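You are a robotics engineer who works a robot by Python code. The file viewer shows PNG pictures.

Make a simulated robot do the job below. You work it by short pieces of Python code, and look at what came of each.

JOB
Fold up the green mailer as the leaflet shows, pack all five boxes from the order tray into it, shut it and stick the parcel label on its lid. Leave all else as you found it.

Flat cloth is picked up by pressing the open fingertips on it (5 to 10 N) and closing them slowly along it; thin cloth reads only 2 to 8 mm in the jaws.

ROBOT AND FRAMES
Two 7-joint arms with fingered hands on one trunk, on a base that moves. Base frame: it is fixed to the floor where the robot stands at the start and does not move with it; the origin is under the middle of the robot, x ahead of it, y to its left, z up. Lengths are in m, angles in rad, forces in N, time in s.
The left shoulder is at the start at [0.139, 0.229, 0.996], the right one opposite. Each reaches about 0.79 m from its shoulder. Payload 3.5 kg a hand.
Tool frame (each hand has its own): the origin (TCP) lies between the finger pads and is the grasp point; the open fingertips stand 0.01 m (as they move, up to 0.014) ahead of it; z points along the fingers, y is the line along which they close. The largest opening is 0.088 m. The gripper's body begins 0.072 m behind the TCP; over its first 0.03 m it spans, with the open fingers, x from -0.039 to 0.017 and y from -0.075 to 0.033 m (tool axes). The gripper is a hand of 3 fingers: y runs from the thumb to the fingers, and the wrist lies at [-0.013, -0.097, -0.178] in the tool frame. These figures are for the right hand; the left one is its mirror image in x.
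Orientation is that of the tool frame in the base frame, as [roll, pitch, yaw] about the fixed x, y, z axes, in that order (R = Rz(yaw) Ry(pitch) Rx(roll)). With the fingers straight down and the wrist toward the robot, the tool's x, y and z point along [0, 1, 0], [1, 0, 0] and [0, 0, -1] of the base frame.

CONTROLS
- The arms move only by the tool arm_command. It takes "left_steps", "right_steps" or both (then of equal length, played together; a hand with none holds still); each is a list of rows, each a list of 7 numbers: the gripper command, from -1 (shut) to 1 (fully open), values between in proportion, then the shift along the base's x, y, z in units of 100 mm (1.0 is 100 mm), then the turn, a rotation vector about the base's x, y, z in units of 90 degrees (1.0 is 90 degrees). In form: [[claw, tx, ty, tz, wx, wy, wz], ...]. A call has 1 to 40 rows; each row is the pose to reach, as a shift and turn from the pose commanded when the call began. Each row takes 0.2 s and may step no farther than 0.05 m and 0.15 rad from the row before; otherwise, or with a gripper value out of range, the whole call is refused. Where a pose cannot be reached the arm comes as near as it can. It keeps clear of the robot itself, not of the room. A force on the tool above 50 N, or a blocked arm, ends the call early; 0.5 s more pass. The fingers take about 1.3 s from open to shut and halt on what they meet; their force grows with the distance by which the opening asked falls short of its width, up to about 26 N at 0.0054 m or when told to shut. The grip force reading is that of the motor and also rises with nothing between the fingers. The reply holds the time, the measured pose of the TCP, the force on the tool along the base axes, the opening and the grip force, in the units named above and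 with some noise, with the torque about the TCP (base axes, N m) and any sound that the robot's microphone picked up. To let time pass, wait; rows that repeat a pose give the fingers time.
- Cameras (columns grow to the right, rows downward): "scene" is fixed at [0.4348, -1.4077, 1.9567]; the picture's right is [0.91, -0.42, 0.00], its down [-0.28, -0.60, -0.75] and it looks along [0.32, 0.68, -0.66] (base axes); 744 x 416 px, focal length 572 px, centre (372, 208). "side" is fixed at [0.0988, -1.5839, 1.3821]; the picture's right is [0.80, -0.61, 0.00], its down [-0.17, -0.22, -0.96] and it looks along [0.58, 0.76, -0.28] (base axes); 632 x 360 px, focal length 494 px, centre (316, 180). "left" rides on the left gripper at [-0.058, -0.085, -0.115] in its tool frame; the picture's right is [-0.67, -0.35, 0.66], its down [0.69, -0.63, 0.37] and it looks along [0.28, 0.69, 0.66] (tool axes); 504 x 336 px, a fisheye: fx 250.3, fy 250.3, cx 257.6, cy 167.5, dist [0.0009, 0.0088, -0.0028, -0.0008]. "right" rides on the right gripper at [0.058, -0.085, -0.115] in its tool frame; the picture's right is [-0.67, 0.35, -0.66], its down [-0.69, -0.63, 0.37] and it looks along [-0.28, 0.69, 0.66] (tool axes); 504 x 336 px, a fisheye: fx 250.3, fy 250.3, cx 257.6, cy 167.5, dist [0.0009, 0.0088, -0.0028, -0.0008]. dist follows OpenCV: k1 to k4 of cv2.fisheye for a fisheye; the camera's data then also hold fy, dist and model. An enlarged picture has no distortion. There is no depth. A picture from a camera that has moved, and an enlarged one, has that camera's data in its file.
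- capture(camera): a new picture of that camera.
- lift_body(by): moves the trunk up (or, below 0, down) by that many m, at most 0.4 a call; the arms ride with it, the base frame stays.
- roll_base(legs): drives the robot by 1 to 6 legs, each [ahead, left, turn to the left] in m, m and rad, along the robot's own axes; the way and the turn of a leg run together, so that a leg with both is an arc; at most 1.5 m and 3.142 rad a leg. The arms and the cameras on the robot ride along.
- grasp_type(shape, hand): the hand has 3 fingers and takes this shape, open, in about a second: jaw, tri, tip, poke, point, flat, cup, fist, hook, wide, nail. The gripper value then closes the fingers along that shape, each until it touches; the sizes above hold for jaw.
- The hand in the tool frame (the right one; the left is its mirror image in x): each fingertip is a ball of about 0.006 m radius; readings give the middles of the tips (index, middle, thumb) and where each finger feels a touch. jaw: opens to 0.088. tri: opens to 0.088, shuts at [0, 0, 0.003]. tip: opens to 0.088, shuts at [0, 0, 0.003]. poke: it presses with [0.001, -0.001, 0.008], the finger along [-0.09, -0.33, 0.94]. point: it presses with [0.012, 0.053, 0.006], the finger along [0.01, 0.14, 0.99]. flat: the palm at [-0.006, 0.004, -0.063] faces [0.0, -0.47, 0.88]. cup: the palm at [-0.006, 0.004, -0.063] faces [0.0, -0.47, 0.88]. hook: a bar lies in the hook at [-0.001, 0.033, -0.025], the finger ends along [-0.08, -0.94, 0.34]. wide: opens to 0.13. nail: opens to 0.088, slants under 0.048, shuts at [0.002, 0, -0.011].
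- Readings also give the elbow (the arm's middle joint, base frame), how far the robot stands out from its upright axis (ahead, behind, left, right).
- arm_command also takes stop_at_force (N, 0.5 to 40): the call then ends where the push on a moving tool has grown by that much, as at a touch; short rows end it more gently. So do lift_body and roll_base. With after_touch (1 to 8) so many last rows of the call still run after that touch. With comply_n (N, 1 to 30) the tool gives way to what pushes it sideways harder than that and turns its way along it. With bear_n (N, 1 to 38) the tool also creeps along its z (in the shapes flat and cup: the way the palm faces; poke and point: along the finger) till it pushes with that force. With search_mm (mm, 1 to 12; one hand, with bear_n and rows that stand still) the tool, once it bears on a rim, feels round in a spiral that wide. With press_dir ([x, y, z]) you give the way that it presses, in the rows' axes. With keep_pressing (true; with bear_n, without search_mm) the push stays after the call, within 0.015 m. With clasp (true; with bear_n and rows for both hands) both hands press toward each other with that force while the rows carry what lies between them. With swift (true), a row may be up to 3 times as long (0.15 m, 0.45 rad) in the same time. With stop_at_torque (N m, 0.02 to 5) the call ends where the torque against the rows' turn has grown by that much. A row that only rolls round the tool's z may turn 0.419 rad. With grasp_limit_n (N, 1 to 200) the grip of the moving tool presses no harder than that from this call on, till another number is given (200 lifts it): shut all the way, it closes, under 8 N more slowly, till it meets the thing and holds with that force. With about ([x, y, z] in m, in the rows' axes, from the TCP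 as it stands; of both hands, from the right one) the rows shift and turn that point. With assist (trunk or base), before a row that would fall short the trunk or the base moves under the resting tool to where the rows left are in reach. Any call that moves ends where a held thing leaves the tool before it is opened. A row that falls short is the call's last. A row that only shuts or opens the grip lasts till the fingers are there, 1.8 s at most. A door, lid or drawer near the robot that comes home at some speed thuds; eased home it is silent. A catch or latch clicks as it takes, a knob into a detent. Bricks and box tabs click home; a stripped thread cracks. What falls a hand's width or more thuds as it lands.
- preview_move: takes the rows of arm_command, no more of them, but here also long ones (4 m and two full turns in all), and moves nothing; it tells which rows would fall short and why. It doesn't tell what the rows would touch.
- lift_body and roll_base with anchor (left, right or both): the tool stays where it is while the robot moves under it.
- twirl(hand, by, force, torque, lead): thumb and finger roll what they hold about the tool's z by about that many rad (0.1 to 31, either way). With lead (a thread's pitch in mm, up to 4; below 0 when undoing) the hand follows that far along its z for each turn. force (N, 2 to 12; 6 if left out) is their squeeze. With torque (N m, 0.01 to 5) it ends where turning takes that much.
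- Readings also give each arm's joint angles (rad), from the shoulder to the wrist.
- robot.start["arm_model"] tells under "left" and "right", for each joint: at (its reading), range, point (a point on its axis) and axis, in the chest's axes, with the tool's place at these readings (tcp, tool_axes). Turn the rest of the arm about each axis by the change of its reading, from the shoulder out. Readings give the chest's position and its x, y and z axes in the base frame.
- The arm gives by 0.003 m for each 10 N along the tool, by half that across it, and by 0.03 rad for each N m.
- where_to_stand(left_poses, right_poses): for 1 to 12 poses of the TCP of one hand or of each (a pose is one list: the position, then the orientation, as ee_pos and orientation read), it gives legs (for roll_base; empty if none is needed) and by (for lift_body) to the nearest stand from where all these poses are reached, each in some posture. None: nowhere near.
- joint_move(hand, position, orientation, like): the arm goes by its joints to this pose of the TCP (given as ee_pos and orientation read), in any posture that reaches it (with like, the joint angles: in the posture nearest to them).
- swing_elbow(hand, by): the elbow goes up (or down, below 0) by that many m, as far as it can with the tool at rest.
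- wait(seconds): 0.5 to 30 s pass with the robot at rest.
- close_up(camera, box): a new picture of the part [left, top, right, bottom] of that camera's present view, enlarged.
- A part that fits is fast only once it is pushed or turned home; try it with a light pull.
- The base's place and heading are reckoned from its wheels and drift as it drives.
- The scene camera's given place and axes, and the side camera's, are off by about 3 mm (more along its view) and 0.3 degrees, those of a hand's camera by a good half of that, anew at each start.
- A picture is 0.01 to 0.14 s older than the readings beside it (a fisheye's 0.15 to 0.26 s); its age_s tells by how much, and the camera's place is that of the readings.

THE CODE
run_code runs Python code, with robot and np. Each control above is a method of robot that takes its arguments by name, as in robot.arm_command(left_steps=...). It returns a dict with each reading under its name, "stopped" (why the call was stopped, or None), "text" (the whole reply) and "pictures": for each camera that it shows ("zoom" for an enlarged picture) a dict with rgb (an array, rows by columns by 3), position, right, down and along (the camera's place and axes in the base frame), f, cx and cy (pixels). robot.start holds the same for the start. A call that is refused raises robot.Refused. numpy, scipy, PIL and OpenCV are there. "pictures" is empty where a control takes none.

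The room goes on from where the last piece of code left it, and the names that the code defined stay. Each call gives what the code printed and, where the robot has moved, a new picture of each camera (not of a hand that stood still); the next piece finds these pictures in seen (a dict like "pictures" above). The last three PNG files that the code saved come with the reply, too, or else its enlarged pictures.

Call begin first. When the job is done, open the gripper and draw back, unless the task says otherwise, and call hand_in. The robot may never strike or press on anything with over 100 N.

Request:
begin()

```text
The code runs in /workdir/runs/start0.
time_s: 0.0
left_ee_pos: [0.4647, 0.0499, 1.1111]
left_orientation: [-3.14, -0.001, 1.57]
left_wrist_force: [0.5, 0.0, 0.2]
left_moment: [-0.06, -0.01, -0.04]
left_width: 0.0879
left_gripper_force: 0.0
left_shape: jaw
left_fingertips: [[-0.0047, 0.0488, 0.0026], [0.0089, 0.0493, 0.0029], [0.0001, -0.0505, 0.0014]]
left_joint angles: [2.749, 1.042, -1.388, 1.822, 2.498, -2.056, 2.073]
left_elbow: [0.319, 0.3384, 1.2134]
right_ee_pos: [0.4637, -0.3338, 1.058]
right_orientation: [-3.139, 0.001, 1.57]
right_wrist_force: [-0.2, 0.8, -0.8]
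right_moment: [-0.03, 0.02, 0.0]
right_width: 0.0872
right_gripper_force: 0.0
right_shape: jaw
right_fingertips: [[0.0045, 0.0482, 0.002], [-0.0089, 0.0501, 0.0028], [-0.0006, -0.0501, 0.0007]]
right_joint angles: [1.419, 1.845, -0.192, 2.019, 2.463, -2.063, 1.435]
right_elbow: [0.2027, -0.517, 1.074]
trunk travel left (down, up): [-0.075, 0.38]
robot x, y, heading: [-0.0007, 0.0012, 0.001]
stands out: [0.529, 0.244, 0.393, 0.585]
chest position: [0.085, -0.0008, 0.98]
chest axes: [[0.9283, 0.0004, -0.3719], [0.0, 1.0, 0.001], [0.3719, -0.001, 0.9283]]
at 0 s; pictures: scene, right, left, side
```

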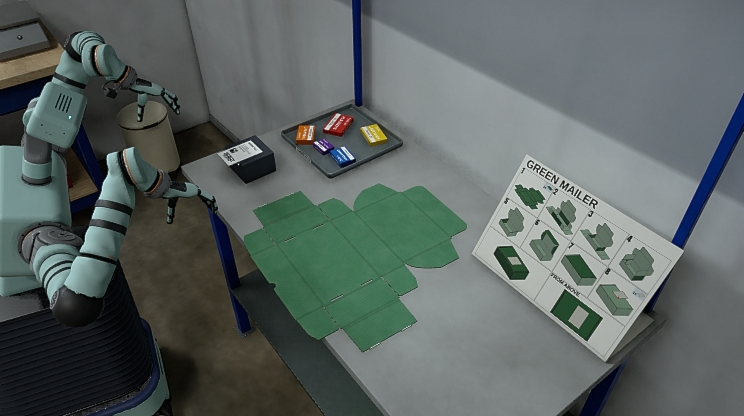

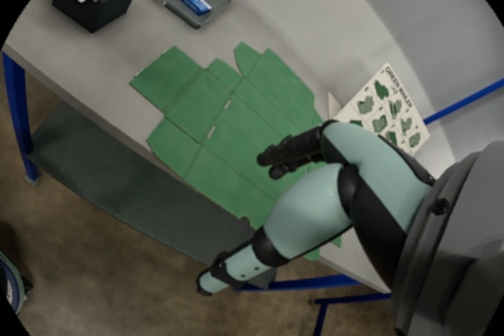

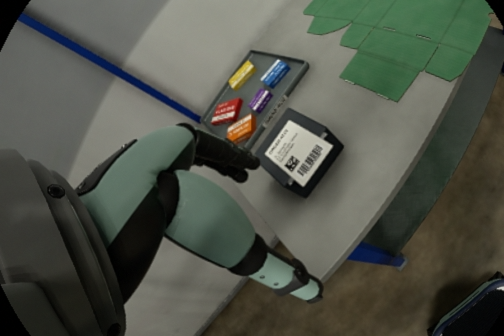

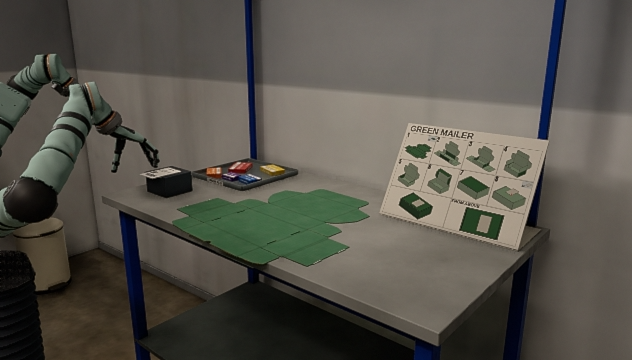

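```python
from PIL import Image
import cv2
def save(p,name):
    Image.fromarray(p['rgb']).save(name)
r=robot.close_up(camera='side',box=[370,110,560,260]); save(r['pictures']['zoom'],'a.png'); print(r['pictures']['zoom']['rgb'].shape)
r=robot.close_up(camera='scene',box=[465,145,695,370]); save(r['pictures']['zoom'],'b.png')
r=robot.close_up(camera='scene',box=[230,170,480,360]); save(r['pictures']['zoom'],'c.png')
print(robot.start.keys())
print(r['text'])
print(robot.start['arm_model'])
```

```text
(360, 632, 3)
dict_keys(['stopped', 'text', 'time_s', 'left_ee_pos', 'left_orientation', 'left_wrist_force', 'left_moment', 'left_width', 'left_gripper_force', 'left_shape', 'left_fingertips', 'left_joint angles', 'left_elbow', 'right_ee_pos', 'right_orientation', 'right_wrist_force', 'right_moment', 'right_width', 'right_gripper_force', 'right_shape', 'right_fingertips', 'right_joint angles', 'right_elbow', 'trunk travel left (down, up)', 'robot x, y, heading', 'stands out', 'chest position', 'chest axes', 'pictures', 'arm_model'])
2.19 times; it has an f, cx and cy of its own
{'left': {'at': [2.74854, 1.04126, -1.38701, 1.823, 2.49792, -2.056, 2.0731], 'range': [[-1.15192, 2.96706], [-0.40143, 2.56563], [-2.56563, 2.56563], [0.03491, 2.51327], [-2.86234, 2.86234], [-2.86234, 2.86234], [-3.00197, 3.00197]], 'point': [[0.0357, 0.174, -0.0001], [0.0432, 0.2301, 0.0365], [0.0684, 0.2703, 0.1134], [0.1297, 0.3381, 0.3055], [0.1391, 0.2547, 0.352], [0.1412, 0.0648, 0.3934], [0.1884, 0.0648, 0.3651]], 'axis': [[0.0009, -0.9556, -0.2946], [-0.9253, -0.1125, 0.3622], [-0.2792, -0.4444, -0.8512], [0.9566, -0.0519, -0.2867], [-0.0109, 0.9769, -0.2133], [-0.8193, 0.4169, -0.3935], [-0.8573, 0.0009, 0.5148]], 'slides': [False, False, False, False, False, False, False], 'tcp': [0.2977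, 0.0519, 0.2649], 'tool_axes': [[0.0004, 1.0, -0.001], [0.9271, 0.0, 0.3748], [0.3748, -0.0011, -0.9271]]}, 'right': {'at': [1.41878, 1.84464, -0.19199, 2.01935, 2.46318, -2.0635, 1.43484], 'range': [[-1.15192, 2.96706], [-0.40143, 2.56563], [-2.56563, 2.56563], [0.03491, 2.51327], [-2.86234, 2.86234], [-2.86234, 2.86234], [-3.00197, 3.00197]], 'point': [[0.0356, -0.172, 0.0002], [0.0552, -0.2344, 0.0165], [0.0574, -0.3207, 0.043], [0.0721, -0.5141, 0.1306], [0.1034, -0.4741, 0.212], [0.1598, -0.3438, 0.3448], [0.2069, -0.3438, 0.3164]], 'axis': [[-0.0016, -0.9551, 0.2964], [-0.1475, -0.293, -0.9447], [0.0242, -0.9559, 0.2927], [-0.9424, 0.0758, 0.3257], [0.29, 0.6702, 0.6832], [0.8709, -0.1172, 0.4774], [0.8568, -0.0011, -0.5156]], 'slides': [False, False, False, False, False, False, False], 'tcp': [0.3162, -0.3313, 0.2161], 'tool_axes': [[0.0005, 1.0, -0.0013], [0.9274, 0.0, 0.374], [0.374, -0.0014, -0.9274]]}}
at 0 s; pictures: a.png, b.png, c.png
```

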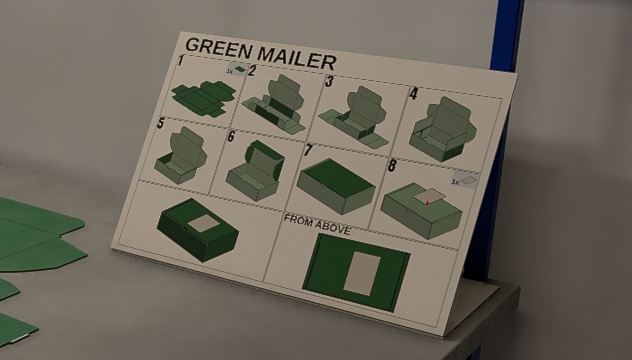

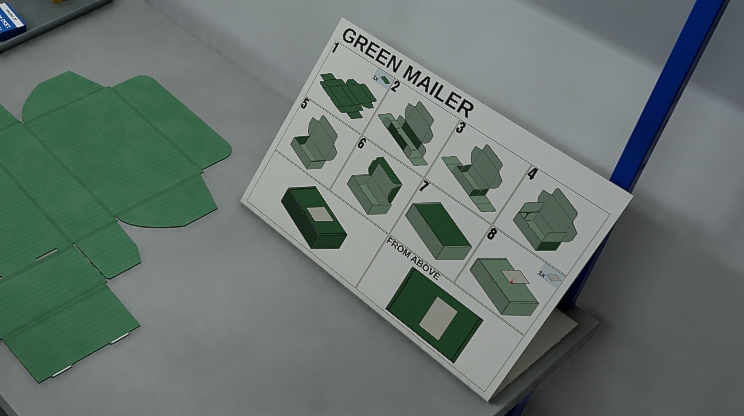

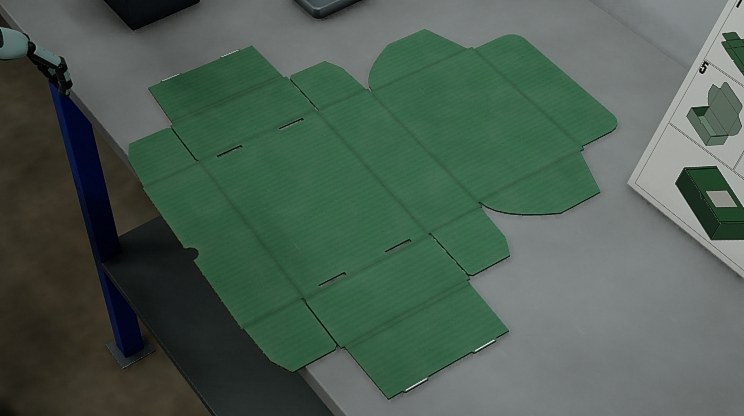

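```python
r=robot.close_up(camera='side',box=[400,125,490,175]); save(r['pictures']['zoom'],'a.png')
r=robot.close_up(camera='side',box=[455,135,545,185]); save(r['pictures']['zoom'],'b.png')
r=robot.close_up(camera='side',box=[385,150,490,205]); save(r['pictures']['zoom'],'c.png')
```

```text
at 0 s; pictures: a.png, b.png, c.png
```

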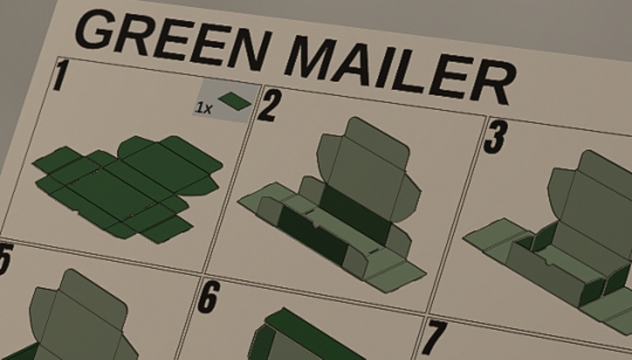

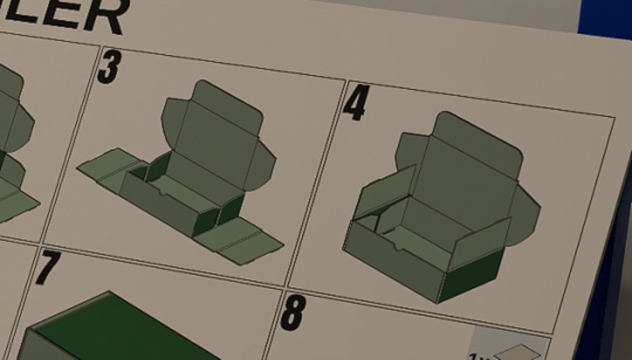

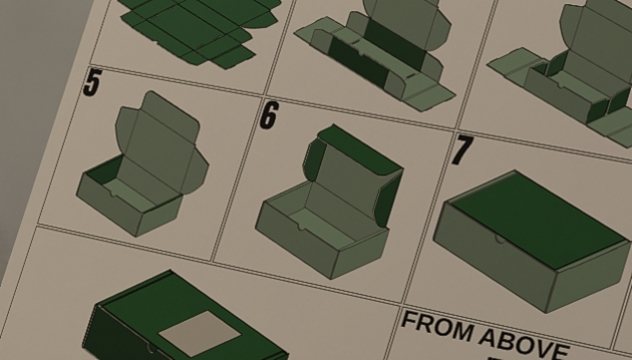

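```python
r=robot.close_up(camera='scene',box=[500,175,624,245]); save(r['pictures']['zoom'],'a.png')
r=robot.close_up(camera='scene',box=[560,215,684,285]); save(r['pictures']['zoom'],'b.png')
r=robot.close_up(camera='scene',box=[480,200,604,275]); save(r['pictures']['zoom'],'c.png')
```

```text
at 0 s; pictures: a.png, b.png, c.png
```

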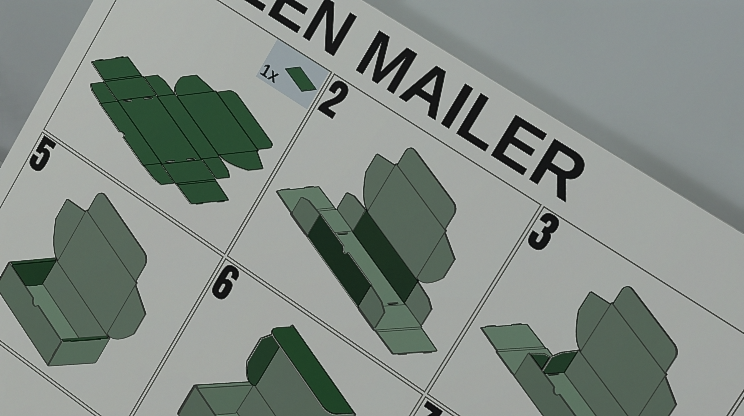

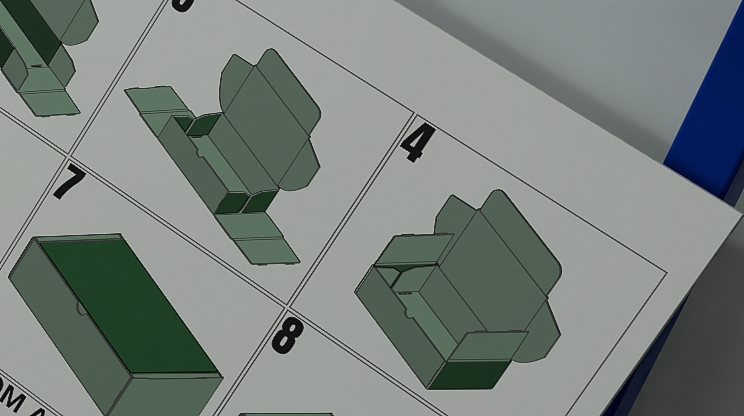

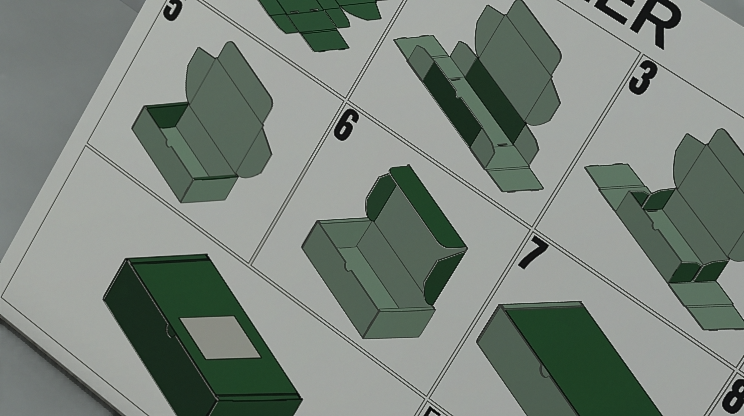

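```python
r=robot.close_up(camera='scene',box=[200,100,410,200]); save(r['pictures']['zoom'],'a.png')
r=robot.close_up(camera='side',box=[130,145,310,205]); save(r['pictures']['zoom'],'b.png')
r=robot.close_up(camera='side',box=[440,170,545,245]); save(r['pictures']['zoom'],'c.png')
```

```text
at 0 s; pictures: a.png, b.png, c.png
```

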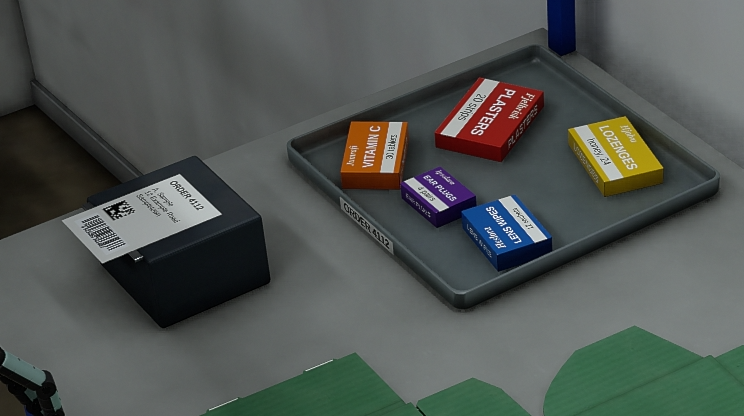

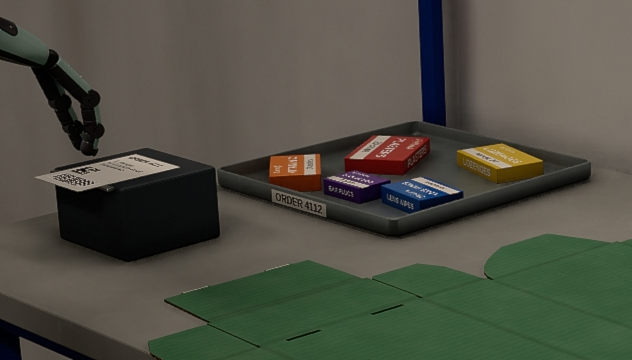

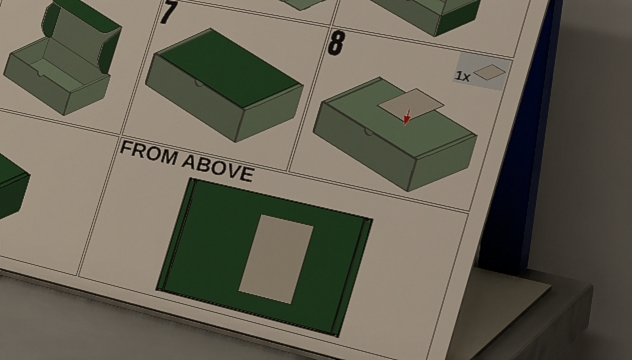

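```python
from scipy.spatial.transform import Rotation as Rot
from PIL import ImageDraw
np.set_printoptions(precision=4,suppress=True)
def ray(p,u,v):
    R=np.array([p['right'],p['down'],p['along']],float)
    if p.get('model','')=='fisheye' or (p.get('dist') is not None and len(p.get('dist',[]))==4 and p.get('model') and 'fish' in p.get('model')):
        K=np.array([[p['f'],0,p['cx']],[0,p.get('fy',p['f']),p['cy']],[0,0,1.]])
        q=cv2.fisheye.undistortPoints(np.array([[[u,v]]],float),K,np.array(p['dist'],float))[0,0]
        d=np.array([q[0],q[1],1.])
    else:
        d=np.array([(u-p['cx'])/p['f'],(v-p['cy'])/p['f'],1.])
    d=d@R
    return np.array(p['position'],float),d/np.linalg.norm(d)
def proj(p,X):
    X=np.atleast_2d(np.array(X,float))
    R=np.array([p['right'],p['down'],p['along']],float)
    c=(X-np.array(p['position']))@R.T
    if p.get('model') and 'fish' in p.get('model'):
        r=np.hypot(c[:,0],c[:,1]); th=np.arctan2(r,c[:,2]); k=p['dist']
        thd=th*(1+k[0]*th**2+k[1]*th**4+k[2]*th**6+k[3]*th**8)
        s=thd/np.maximum(r,1e-9)
        return np.c_[p['cx']+p['f']*c[:,0]*s,p['cy']+p.get('fy',p['f'])*c[:,1]*s]
    return np.c_[p['cx']+p['f']*c[:,0]/c[:,2],p['cy']+p['f']*c[:,1]/c[:,2]]
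def onz(p,u,v,z):
    o,d=ray(p,u,v); return o+d*(z-o[2])/d[2]
def tri(obs):
    A=np.zeros((3,3));b=np.zeros(3);rs=[]
    for p,u,v in obs:
        o,d=ray(p,u,v);M=np.eye(3)-np.outer(d,d);A+=M;b+=M@o;rs.append((o,M))
    X=np.linalg.solve(A,b)
    return X,[round(float(np.linalg.norm(M@(X-o))),4) for o,M in rs]
def cu(cam,box,name=None):
    p=robot.close_up(camera=cam,box=[int(round(b)) for b in box])['pictures']['zoom']
    if name: save(p,name)
    return p
S0=robot.start['pictures']
for k in S0: print(k,{a:b for a,b in S0[k].items() if a!='rgb'})
pA=cu('scene',[230,170,480,360],'a.png')
pB=cu('side',[165,180,380,275],'b.png')
print({a:b for a,b in pA.items() if a!='rgb'})
```

```text
scene {'position': array([ 0.4348, -1.4077,  1.9567]), 'right': array([ 0.9059, -0.4235,  0.    ]), 'down': array([-0.2814, -0.6019, -0.7473]), 'along': array([ 0.3165,  0.677 , -0.6645]), 'f': 571.5, 'cx': 372.0, 'cy': 208.0, 'age_s': 0.036}
right {'position': array([ 0.3777, -0.2746,  1.1748]), 'right': array([ 0.3511, -0.6698,  0.6542]), 'down': array([-0.63  , -0.6859, -0.3641]), 'along': array([ 0.6927, -0.2844, -0.6628]), 'f': 250.3, 'cx': 257.6, 'cy': 167.5, 'fy': 250.3, 'dist': array([ 0.0009,  0.0088, -0.0028, -0.0008]), 'model': 'fisheye', 'age_s': 0.214}
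left {'position': array([ 0.38  , -0.0076,  1.227 ]), 'right': array([-0.3476, -0.6692, -0.6567]), 'down': array([-0.6291,  0.6858, -0.3658]), 'along': array([ 0.6952,  0.286 , -0.6595]), 'f': 250.3, 'cx': 257.6, 'cy': 167.5, 'fy': 250.3, 'dist': array([ 0.0009,  0.0088, -0.0028, -0.0008]), 'model': 'fisheye', 'age_s': 0.211}
side {'position': array([ 0.0988, -1.5839,  1.3821]), 'right': array([ 0.7954, -0.6061,  0.    ]), 'down': array([-0.1695, -0.2225, -0.9601]), 'along': array([ 0.5819,  0.7637, -0.2797]), 'f': 494.5, 'cx': 316.0, 'cy': 180.0, 'age_s': 0.047}
{'position': array([ 0.4348, -1.4077,  1.9567]), 'right': array([ 0.9059, -0.4235,  0.    ]), 'down': array([-0.2814, -0.6019, -0.7473]), 'along': array([ 0.3165,  0.677 , -0.6645]), 'f': 1251.2, 'cx': 409.2, 'cy': 83.2, 'age_s': 0.036}
at 0 s; pictures: a.png, b.png
```

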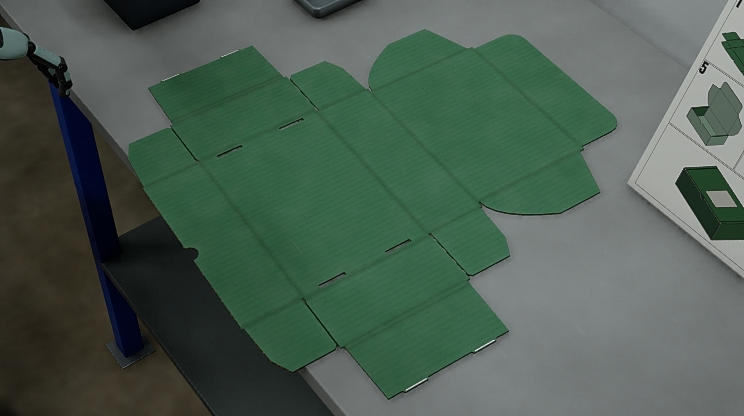

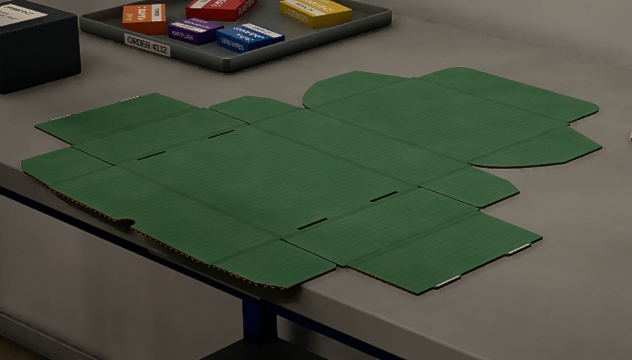

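```python
pairs=[((388,398),(417,293)),((508,331),(542,237)),((149,88),(35,125)),((252,45),(155,93)),((599,192),(602,147)),((332,279),(312,223)),((398,246),(384,196)),((229,151),(151,155)),((291,123),(221,133)),((509,255),(519,192))]
for a,b in pairs: print(tri([(pA,*a),(pB,*b)]))
```

```text
(array([ 0.7311, -0.7199,  0.8574]), [0.0011, 0.0011])
(array([ 0.8838, -0.6977,  0.8576]), [0.0009, 0.0009])
(array([ 0.6421, -0.1521,  0.8595]), [0.002, 0.002])
(array([ 0.7958, -0.1247,  0.8578]), [0.0012, 0.0012])
(array([ 1.0818, -0.5631,  0.8575]), [0.0002, 0.0002])
(array([ 0.7383, -0.5509,  0.8585]), [0.0013, 0.0013])
(array([ 0.8258, -0.5384,  0.8587]), [0.0011, 0.0011])
(array([ 0.6996, -0.309 ,  0.8596]), [0.0013, 0.0013])
(array([ 0.7877, -0.2943,  0.8597]), [0.0013, 0.0013])
(array([ 0.9366, -0.6033,  0.8566]), [0.0006, 0.0006])
at 0 s; pictures: none, as the robot has not moved
```

```python
def ortho(p,z,x0,x1,y0,y1,s=1500,grid=0.05,name=None,gain=1.0):
    # image: up = +x, left=+y
    H=int((x1-x0)*s);W=int((y1-y0)*s)
    xs=x1-(np.arange(H)+.5)/s; ys=y1-(np.arange(W)+.5)/s
    X,Y=np.meshgrid(xs,ys,indexing='ij')
    uv=proj(p,np.c_[X.ravel(),Y.ravel(),np.full(X.size,z)]).reshape(H,W,2).astype(np.float32)
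    im=cv2.remap(p['rgb'],uv[...,0]-0.5*0,uv[...,1]-0.5*0,cv2.INTER_CUBIC)
    im=np.clip(im*gain,0,255).astype(np.uint8)
    I=Image.fromarray(im);D=ImageDraw.Draw(I)
    if grid:
        for x in np.arange(np.ceil(x0/grid)*grid,x1,grid):
            for y in np.arange(np.ceil(y0/grid)*grid,y1,grid):
                u=(y1-y)*s;v=(x1-x)*s
                D.line([u-3,v,u+3,v],fill=(255,255,0));D.line([u,v-3,u,v+3],fill=(255,255,0))
            D.text((2,(x1-x)*s),'%.3f'%x,fill=(255,255,255))
        for y in np.arange(np.ceil(y0/grid)*grid,y1,grid):
            D.text(((y1-y)*s,2),'%.3f'%y,fill=(255,255,255))
    if name:I.save(name)
    return I
ortho(pA,0.858,0.55,1.2,-0.78,-0.08,s=1500,name='a.png',gain=1.4)
ortho(S0['scene'],0.856,0.45,1.4,-1.3,0.4,s=700,grid=0.1,name='b.png',gain=1.2)
```

```text
at 0 s; pictures: a.png, b.png
```

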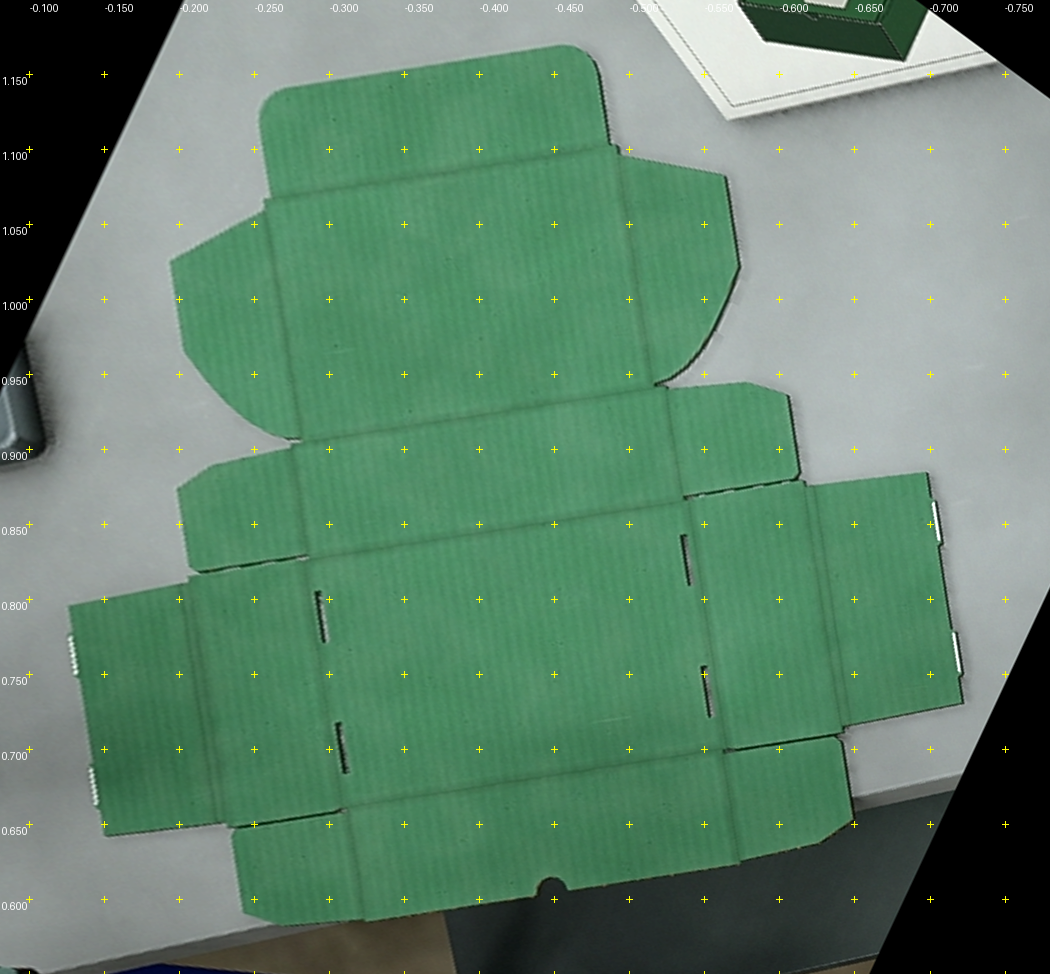

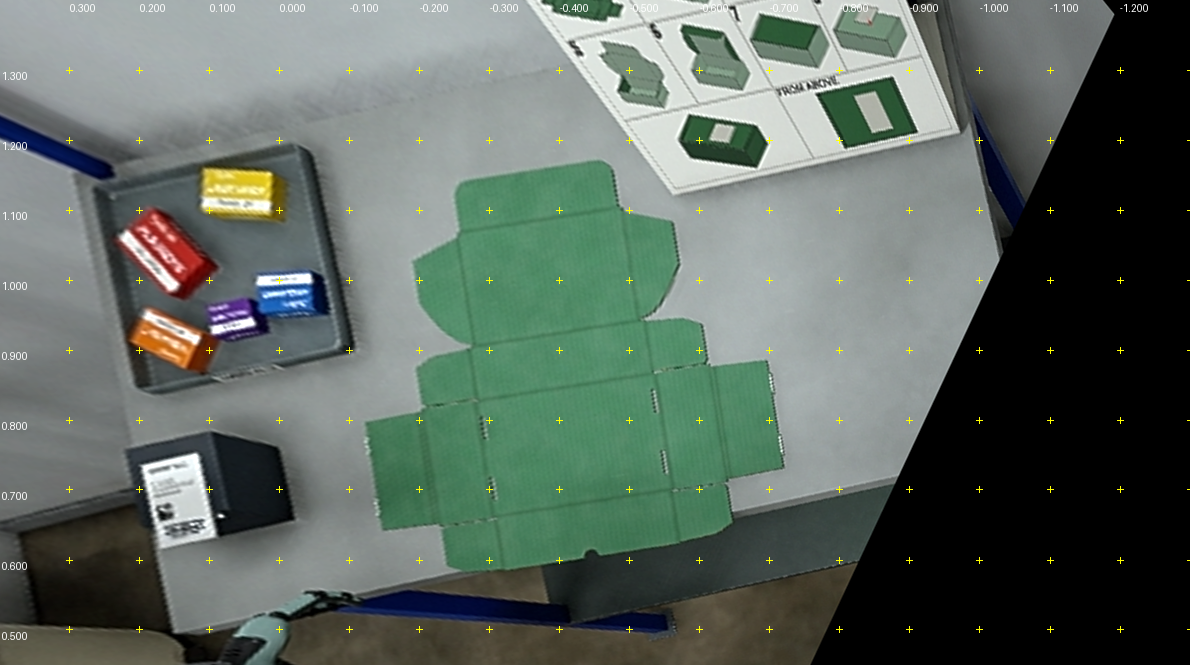

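```python
import time
def Rz(a): return Rot.from_rotvec([0,0,a]).as_matrix()
def Ry(a): return Rot.from_rotvec([0,a,0]).as_matrix()
def Rx(a): return Rot.from_rotvec([a,0,0]).as_matrix()
D2R=np.pi/180
def orthoF(p,O,ang,z,x0,x1,y0,y1,s=1500,grid=0.05,name=None,gain=1.0):
    H=int((x1-x0)*s);W=int((y1-y0)*s)
    xs=x1-(np.arange(H)+.5)/s; ys=y1-(np.arange(W)+.5)/s
    X,Y=np.meshgrid(xs,ys,indexing='ij')
    P=np.c_[X.ravel(),Y.ravel(),np.zeros(X.size)]@Rz(ang).T+np.array([O[0],O[1],z])
    uv=proj(p,P).reshape(H,W,2).astype(np.float32)
    im=cv2.remap(p['rgb'],uv[...,0],uv[...,1],cv2.INTER_CUBIC)
    im=np.clip(im*gain,0,255).astype(np.uint8)
    I=Image.fromarray(im);D=ImageDraw.Draw(I)
    if grid:
        for x in np.arange(np.ceil(x0/grid)*grid,x1,grid):
            for y in np.arange(np.ceil(y0/grid)*grid,y1,grid):
                u=(y1-y)*s;v=(x1-x)*s
                D.line([u-3,v,u+3,v],fill=(255,255,0));D.line([u,v-3,u,v+3],fill=(255,255,0))
            D.text((2,(x1-x)*s),'%.3f'%x,fill=(255,0,0))
        for y in np.arange(np.ceil(y0/grid)*grid,y1,grid):
            D.text(((y1-y)*s,2),'%.3f'%y,fill=(255,0,0))
    if name:I.save(name)
    return I
pC=cu('scene',[280,255,430,360]); pD=cu('scene',[330,180,480,290]); 
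O0=(0.7638,-0.4238);a0=8.8*D2R
orthoF(pC,O0,a0,0.858,-0.18,0.18,-0.32,0.04,s=2500,grid=0.02,name='a.png',gain=1.5)
orthoF(pD,O0,a0,0.858,0.06,0.42,-0.24,0.22,s=2500,grid=0.02,name='b.png',gain=1.5)
cu('side',[290,220,370,270],'c.png')
```

```text
at 0 s; pictures: a.png, b.png, c.png
```

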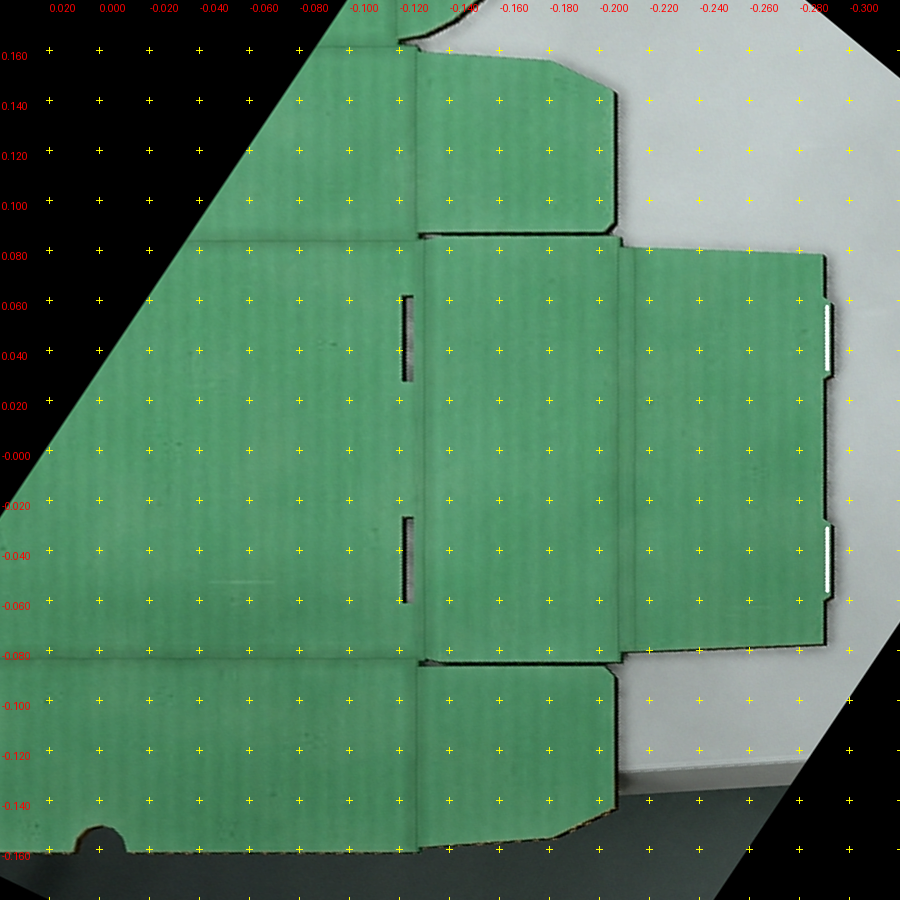

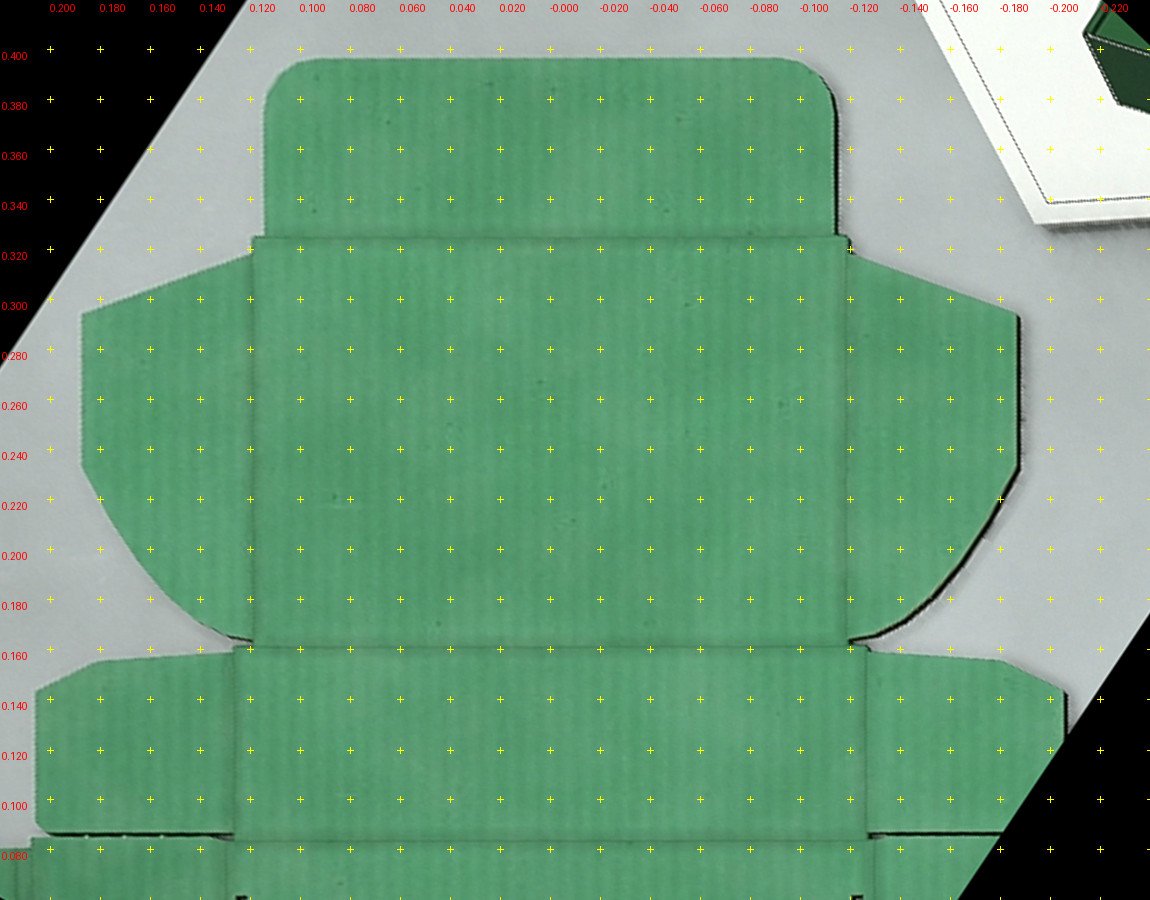

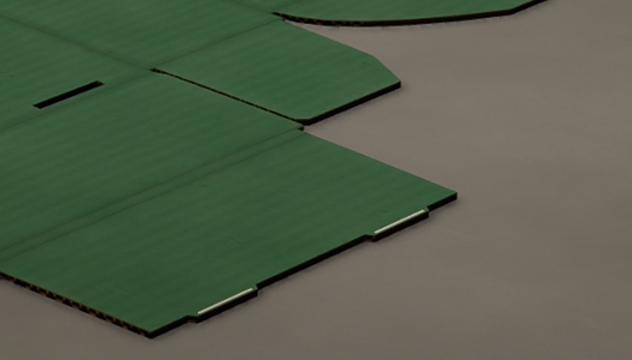

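```python
AM=robot.start['arm_model']
def fk_chest(h,q):
    m=AM[h];R=np.eye(3);t=np.zeros(3);pts=[];axs=[]
    for i in range(7):
        a=np.array(m['axis'][i]);a=a/np.linalg.norm(a);p=np.array(m['point'][i])
        pts.append(R@p+t);axs.append(R@a)
        Ri=Rot.from_rotvec(a*(q[i]-m['at'][i])).as_matrix()
        t=R@(p-Ri@p)+t;R=R@Ri
    return R@np.array(m['tcp'])+t,R@np.array(m['tool_axes']).T,np.array(pts),np.array(axs)
def fk(h,q,r):
    C=np.array(r['chest axes']).T;c=np.array(r['chest position'])
    p,R,pts,axs=fk_chest(h,q)
    return C@p+c,C@R,pts@C.T+c,axs@C.T
r=robot.start
for h in ['left','right']:
    print(fk(h,r[h+'_joint angles'],r)[:3])
r=robot.lift_body(by=0.2); print(r['text'])
for uv in [(165,385),(150,330),(168,400)]:
    print(onz(S0['scene'],*uv,0.15),onz(S0['scene'],*uv,0.25))
```

```text
(array([0.4602, 0.0513, 1.1155]), array([[-0.0016,  1.    ,  0.0031],
       [ 1.    ,  0.0016, -0.0008],
       [-0.0008,  0.0031, -1.    ]]), array([[0.1181, 0.1732, 0.9668],
       [0.1387, 0.2293, 0.9981],
       [0.1906, 0.2695, 1.0601],
       [0.3189, 0.3372, 1.2157],
       [0.345 , 0.2539, 1.2554],
       [0.3627, 0.064 , 1.293 ],
       [0.396 , 0.0641, 1.2492]]))
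(array([ 0.4589, -0.3322,  1.0629]), array([[ 0.0006,  1.    ,  0.0028],
       [ 1.    , -0.0006,  0.0003],
       [ 0.0002,  0.0028, -1.    ]]), array([[ 0.1181, -0.1728,  0.9668],
       [ 0.1424, -0.2352,  0.9746],
       [ 0.1543, -0.3215,  0.9983],
       [ 0.2004, -0.515 ,  1.074 ],
       [ 0.2597, -0.4751,  1.138 ],
       [ 0.3615, -0.345 ,  1.2404],
       [ 0.3947, -0.3449,  1.1966]]))
time_s: 3.0
left_ee_pos: [0.4666, 0.0495, 1.3096]
left_orientation: [-3.14, 0.0, 1.57]
left_wrist_force: [-0.8, -0.8, -0.5]
left_moment: [0.01, -0.01, -0.03]
left_width: 0.0879
left_gripper_force: 0.1
left_shape: jaw
left_fingertips: [[-0.0047, 0.0488, 0.0026], [0.0089, 0.0493, 0.0029], [0.0001, -0.0505, 0.0014]]
left_joint angles: [2.402, 0.932, -1.55, 1.653, 2.281, -1.73, 1.754]
left_elbow: [0.2451, 0.322, 1.4397]
right_ee_pos: [0.4658, -0.3343, 1.2556]
right_orientation: [-3.138, -0.003, 1.572]
right_wrist_force: [0.3, 0.3, -0.2]
right_moment: [0.04, -0.04, 0.02]
right_width: 0.0873
right_gripper_force: 0.0
right_shape: jaw
right_fingertips: [[0.0045, 0.0482, 0.002], [-0.0089, 0.0501, 0.0028], [-0.0006, -0.0501, 0.0007]]
right_joint angles: [1.447, 1.578, -0.677, 1.864, 2.175, -1.902, 1.293]
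right_elbow: [0.1728, -0.5033, 1.2938]
trunk travel left (down, up): [-0.275, 0.18]
robot x, y, heading: [-0.0007, 0.0012, 0.001]
stands out: [0.531, 0.23, 0.385, 0.57]
chest position: [0.0012, -0.0006, 1.1978]
chest axes: [[0.9958, 0.0001, -0.0913], [0.0, 1.0, 0.0011], [0.0913, -0.0011, 0.9958]]
[ 0.2356 -0.1091  0.15  ] [ 0.2466 -0.181   0.25  ]
[0.2255 0.1556 0.15  ] [0.2371 0.0691 0.25  ]
[ 0.2347 -0.1725  0.15  ] [ 0.2458 -0.2409  0.25  ]
at 3 s; pictures: scene, right, left, side
```

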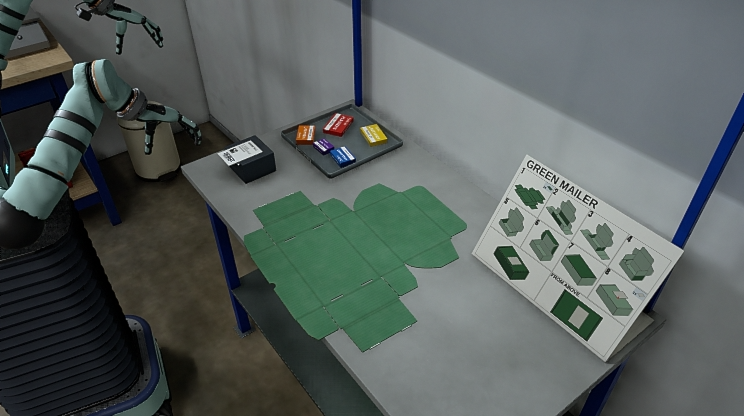

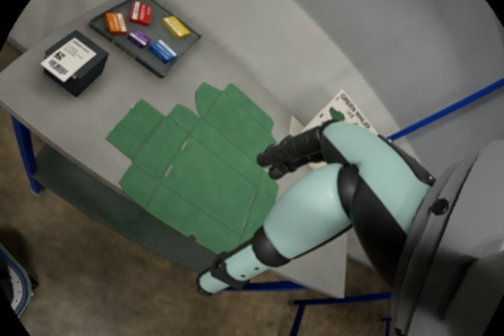

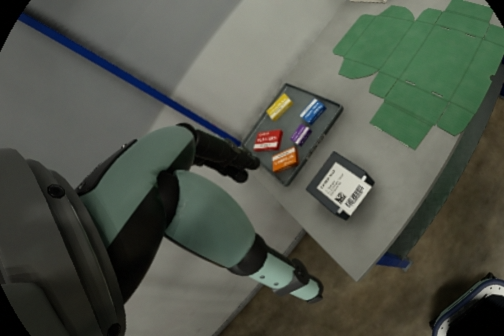

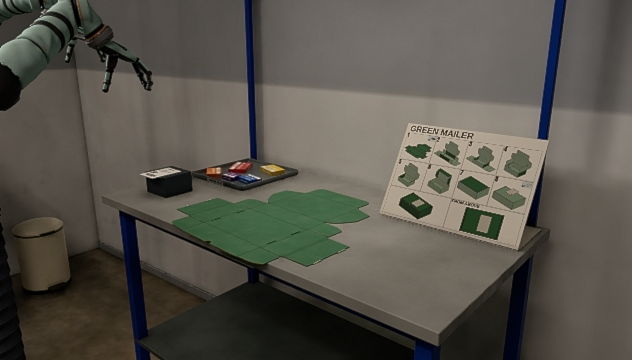

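```python
def brief(r,hs=('left','right')):
    s='t=%.1f stop=%s'%(r['time_s'],r['stopped'])
    for h in hs:
        if h+'_ee_pos' in r:
            s+='\n %s p=%s o=%s F=%s M=%s w=%.4f g=%.1f'%(h[0],np.array(r[h+'_ee_pos']),np.array(r[h+'_orientation']),r[h+'_wrist_force'],r[h+'_moment'],r[h+'_width'],r[h+'_gripper_force'])
    print(s)
r=robot.roll_base(legs=[[0.0,-0.535,0.0],[0.0,0.0,8.8*D2R],[0.22,0,0]]); print(r['text'])
```

```text
time_s: 8.6
left_ee_pos: [0.6733, -0.4086, 1.3095]
left_orientation: [-3.14, 0.0, 1.707]
left_wrist_force: [0.3, 0.0, 0.6]
left_moment: [0.02, 0.0, -0.04]
left_width: 0.0879
left_gripper_force: 0.1
left_shape: jaw
left_fingertips: [[-0.0047, 0.0488, 0.0026], [0.0089, 0.0493, 0.0029], [0.0001, -0.0505, 0.0014]]
left_joint angles: [2.403, 0.932, -1.55, 1.651, 2.283, -1.731, 1.754]
left_elbow: [0.4191, -0.1714, 1.4409]
right_ee_pos: [0.7246, -0.787, 1.2556]
right_orientation: [-3.137, 0.0, 1.707]
right_wrist_force: [-0.5, 0.6, 1.0]
right_moment: [-0.05, -0.04, -0.03]
right_width: 0.0873
right_gripper_force: 0.1
right_shape: jaw
right_fingertips: [[0.0045, 0.0482, 0.002], [-0.0089, 0.0501, 0.0028], [-0.0006, -0.0501, 0.0007]]
right_joint angles: [1.449, 1.578, -0.677, 1.862, 2.178, -1.906, 1.295]
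right_elbow: [0.4532, -0.9949, 1.2946]
trunk travel left (down, up): [-0.274, 0.181]
robot x, y, heading: [0.2182, -0.5203, 0.137]
stands out: [0.532, 0.25, 0.385, 0.569]
chest position: [0.219, -0.5218, 1.1985]
chest axes: [[0.9866, 0.1346, -0.0927], [-0.135, 0.9908, 0.0011], [0.092, 0.0114, 0.9957]]
at 9 s; pictures: scene, right, left, side
```

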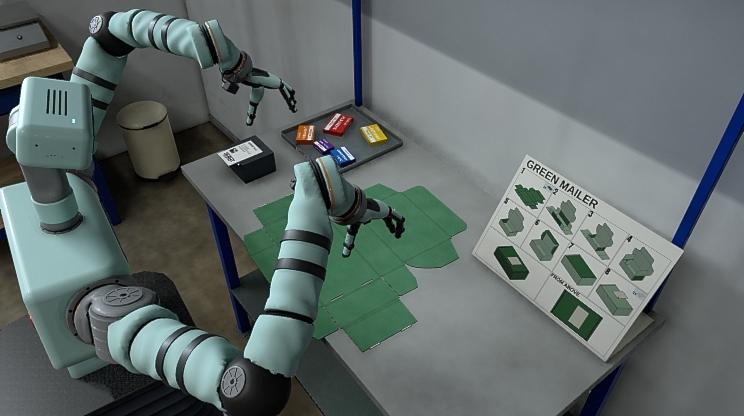

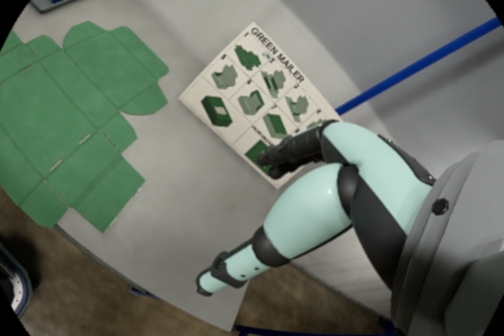

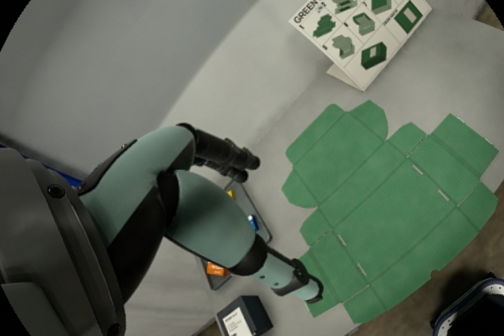

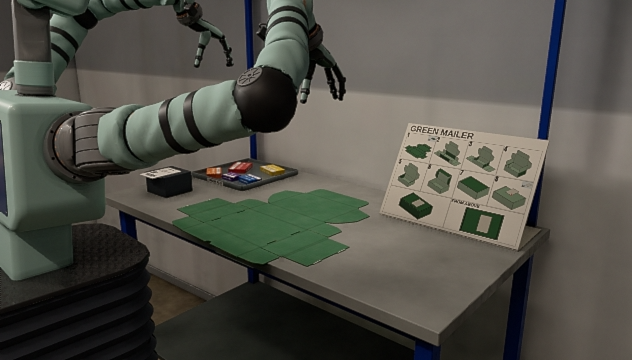

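```python
LAST={'r':r}
def upd(r):
    if 'left_ee_pos' in r and 'right_ee_pos' in r: LAST['r']=r
    else: LAST['r']={**LAST['r'],**r}
    return r
def eul(o): return Rot.from_euler('xyz',o).as_matrix()
def meas(h,r=None):
    r=r or LAST['r']; return np.array(r[h+'_ee_pos'],float),eul(r[h+'_orientation'])
def zoomat(cam,X,half,name=None):
    p=S0[cam] if cam in('scene','side') else robot.capture(camera=cam)['pictures'][cam]
    u,v=proj(p,X)[0];H,W=p['rgb'].shape[:2]
    hh=half*H/W
    u=np.clip(u,half,W-half);v=np.clip(v,hh,H-hh)
    return cu(cam,[u-half,v-hh,u+half,v+hh],name)
def sheet(ims,name,cols=2):
    ims=[np.array(i) if not isinstance(i,dict) else i['rgb'] for i in ims]
    H=max(i.shape[0] for i in ims);W=max(i.shape[1] for i in ims)
    rows=(len(ims)+cols-1)//cols
    out=np.zeros((H*rows,W*cols,3),np.uint8)
    for k,i in enumerate(ims): out[(k//cols)*H:(k//cols)*H+i.shape[0],(k%cols)*W:(k%cols)*W+i.shape[1]]=i
    Image.fromarray(out).save(name)
ims=[];ims2=[]
for sh in ['nail','poke','point','flat','hook','tip']:
    r=upd(robot.grasp_type(shape=sh,hand='right'));r=upd(robot.grasp_type(shape=sh,hand='left'))
    print(sh,r['right_fingertips'],r['right_width'])
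    p,R=meas('right');ims.append(zoomat('scene',p+R@[0,-0.02,-0.05],70))
    p,R=meas('left');ims2.append(zoomat('side',p+R@[0,-0.02,-0.04],70))
sheet(ims,'a.png');sheet(ims2,'b.png')
```

```text
nail [[0.0003, 0.0492, 0.0018], [-0.0085, -0.0033, -0.0403], [-0.0006, -0.0501, 0.0007]] 0.0831
poke [[0.0022, 0.0003, 0.0026], [-0.0068, -0.0031, -0.0402], [0.0048, -0.0032, -0.0349]] 0.0001
point [[0.012, 0.0533, -0.0004], [-0.0078, -0.0063, -0.048], [0.014, 0.0261, -0.0228]] 0.0001
flat [[0.0102, 0.0816, -0.0198], [-0.0083, 0.0879, -0.0163], [0.0332, 0.0478, -0.0394]] 0.0001
hook [[0.0076, 0.0284, -0.0142], [-0.0097, 0.0306, -0.009], [0.0422, 0.0418, -0.0347]] 0.04
tip [[-0.0003, 0.0483, 0.0019], [-0.0077, -0.0029, -0.0402], [0.0005, -0.0501, 0.0004]] 0.0802
at 24 s; pictures: scene, right, side, a.png, b.png
```

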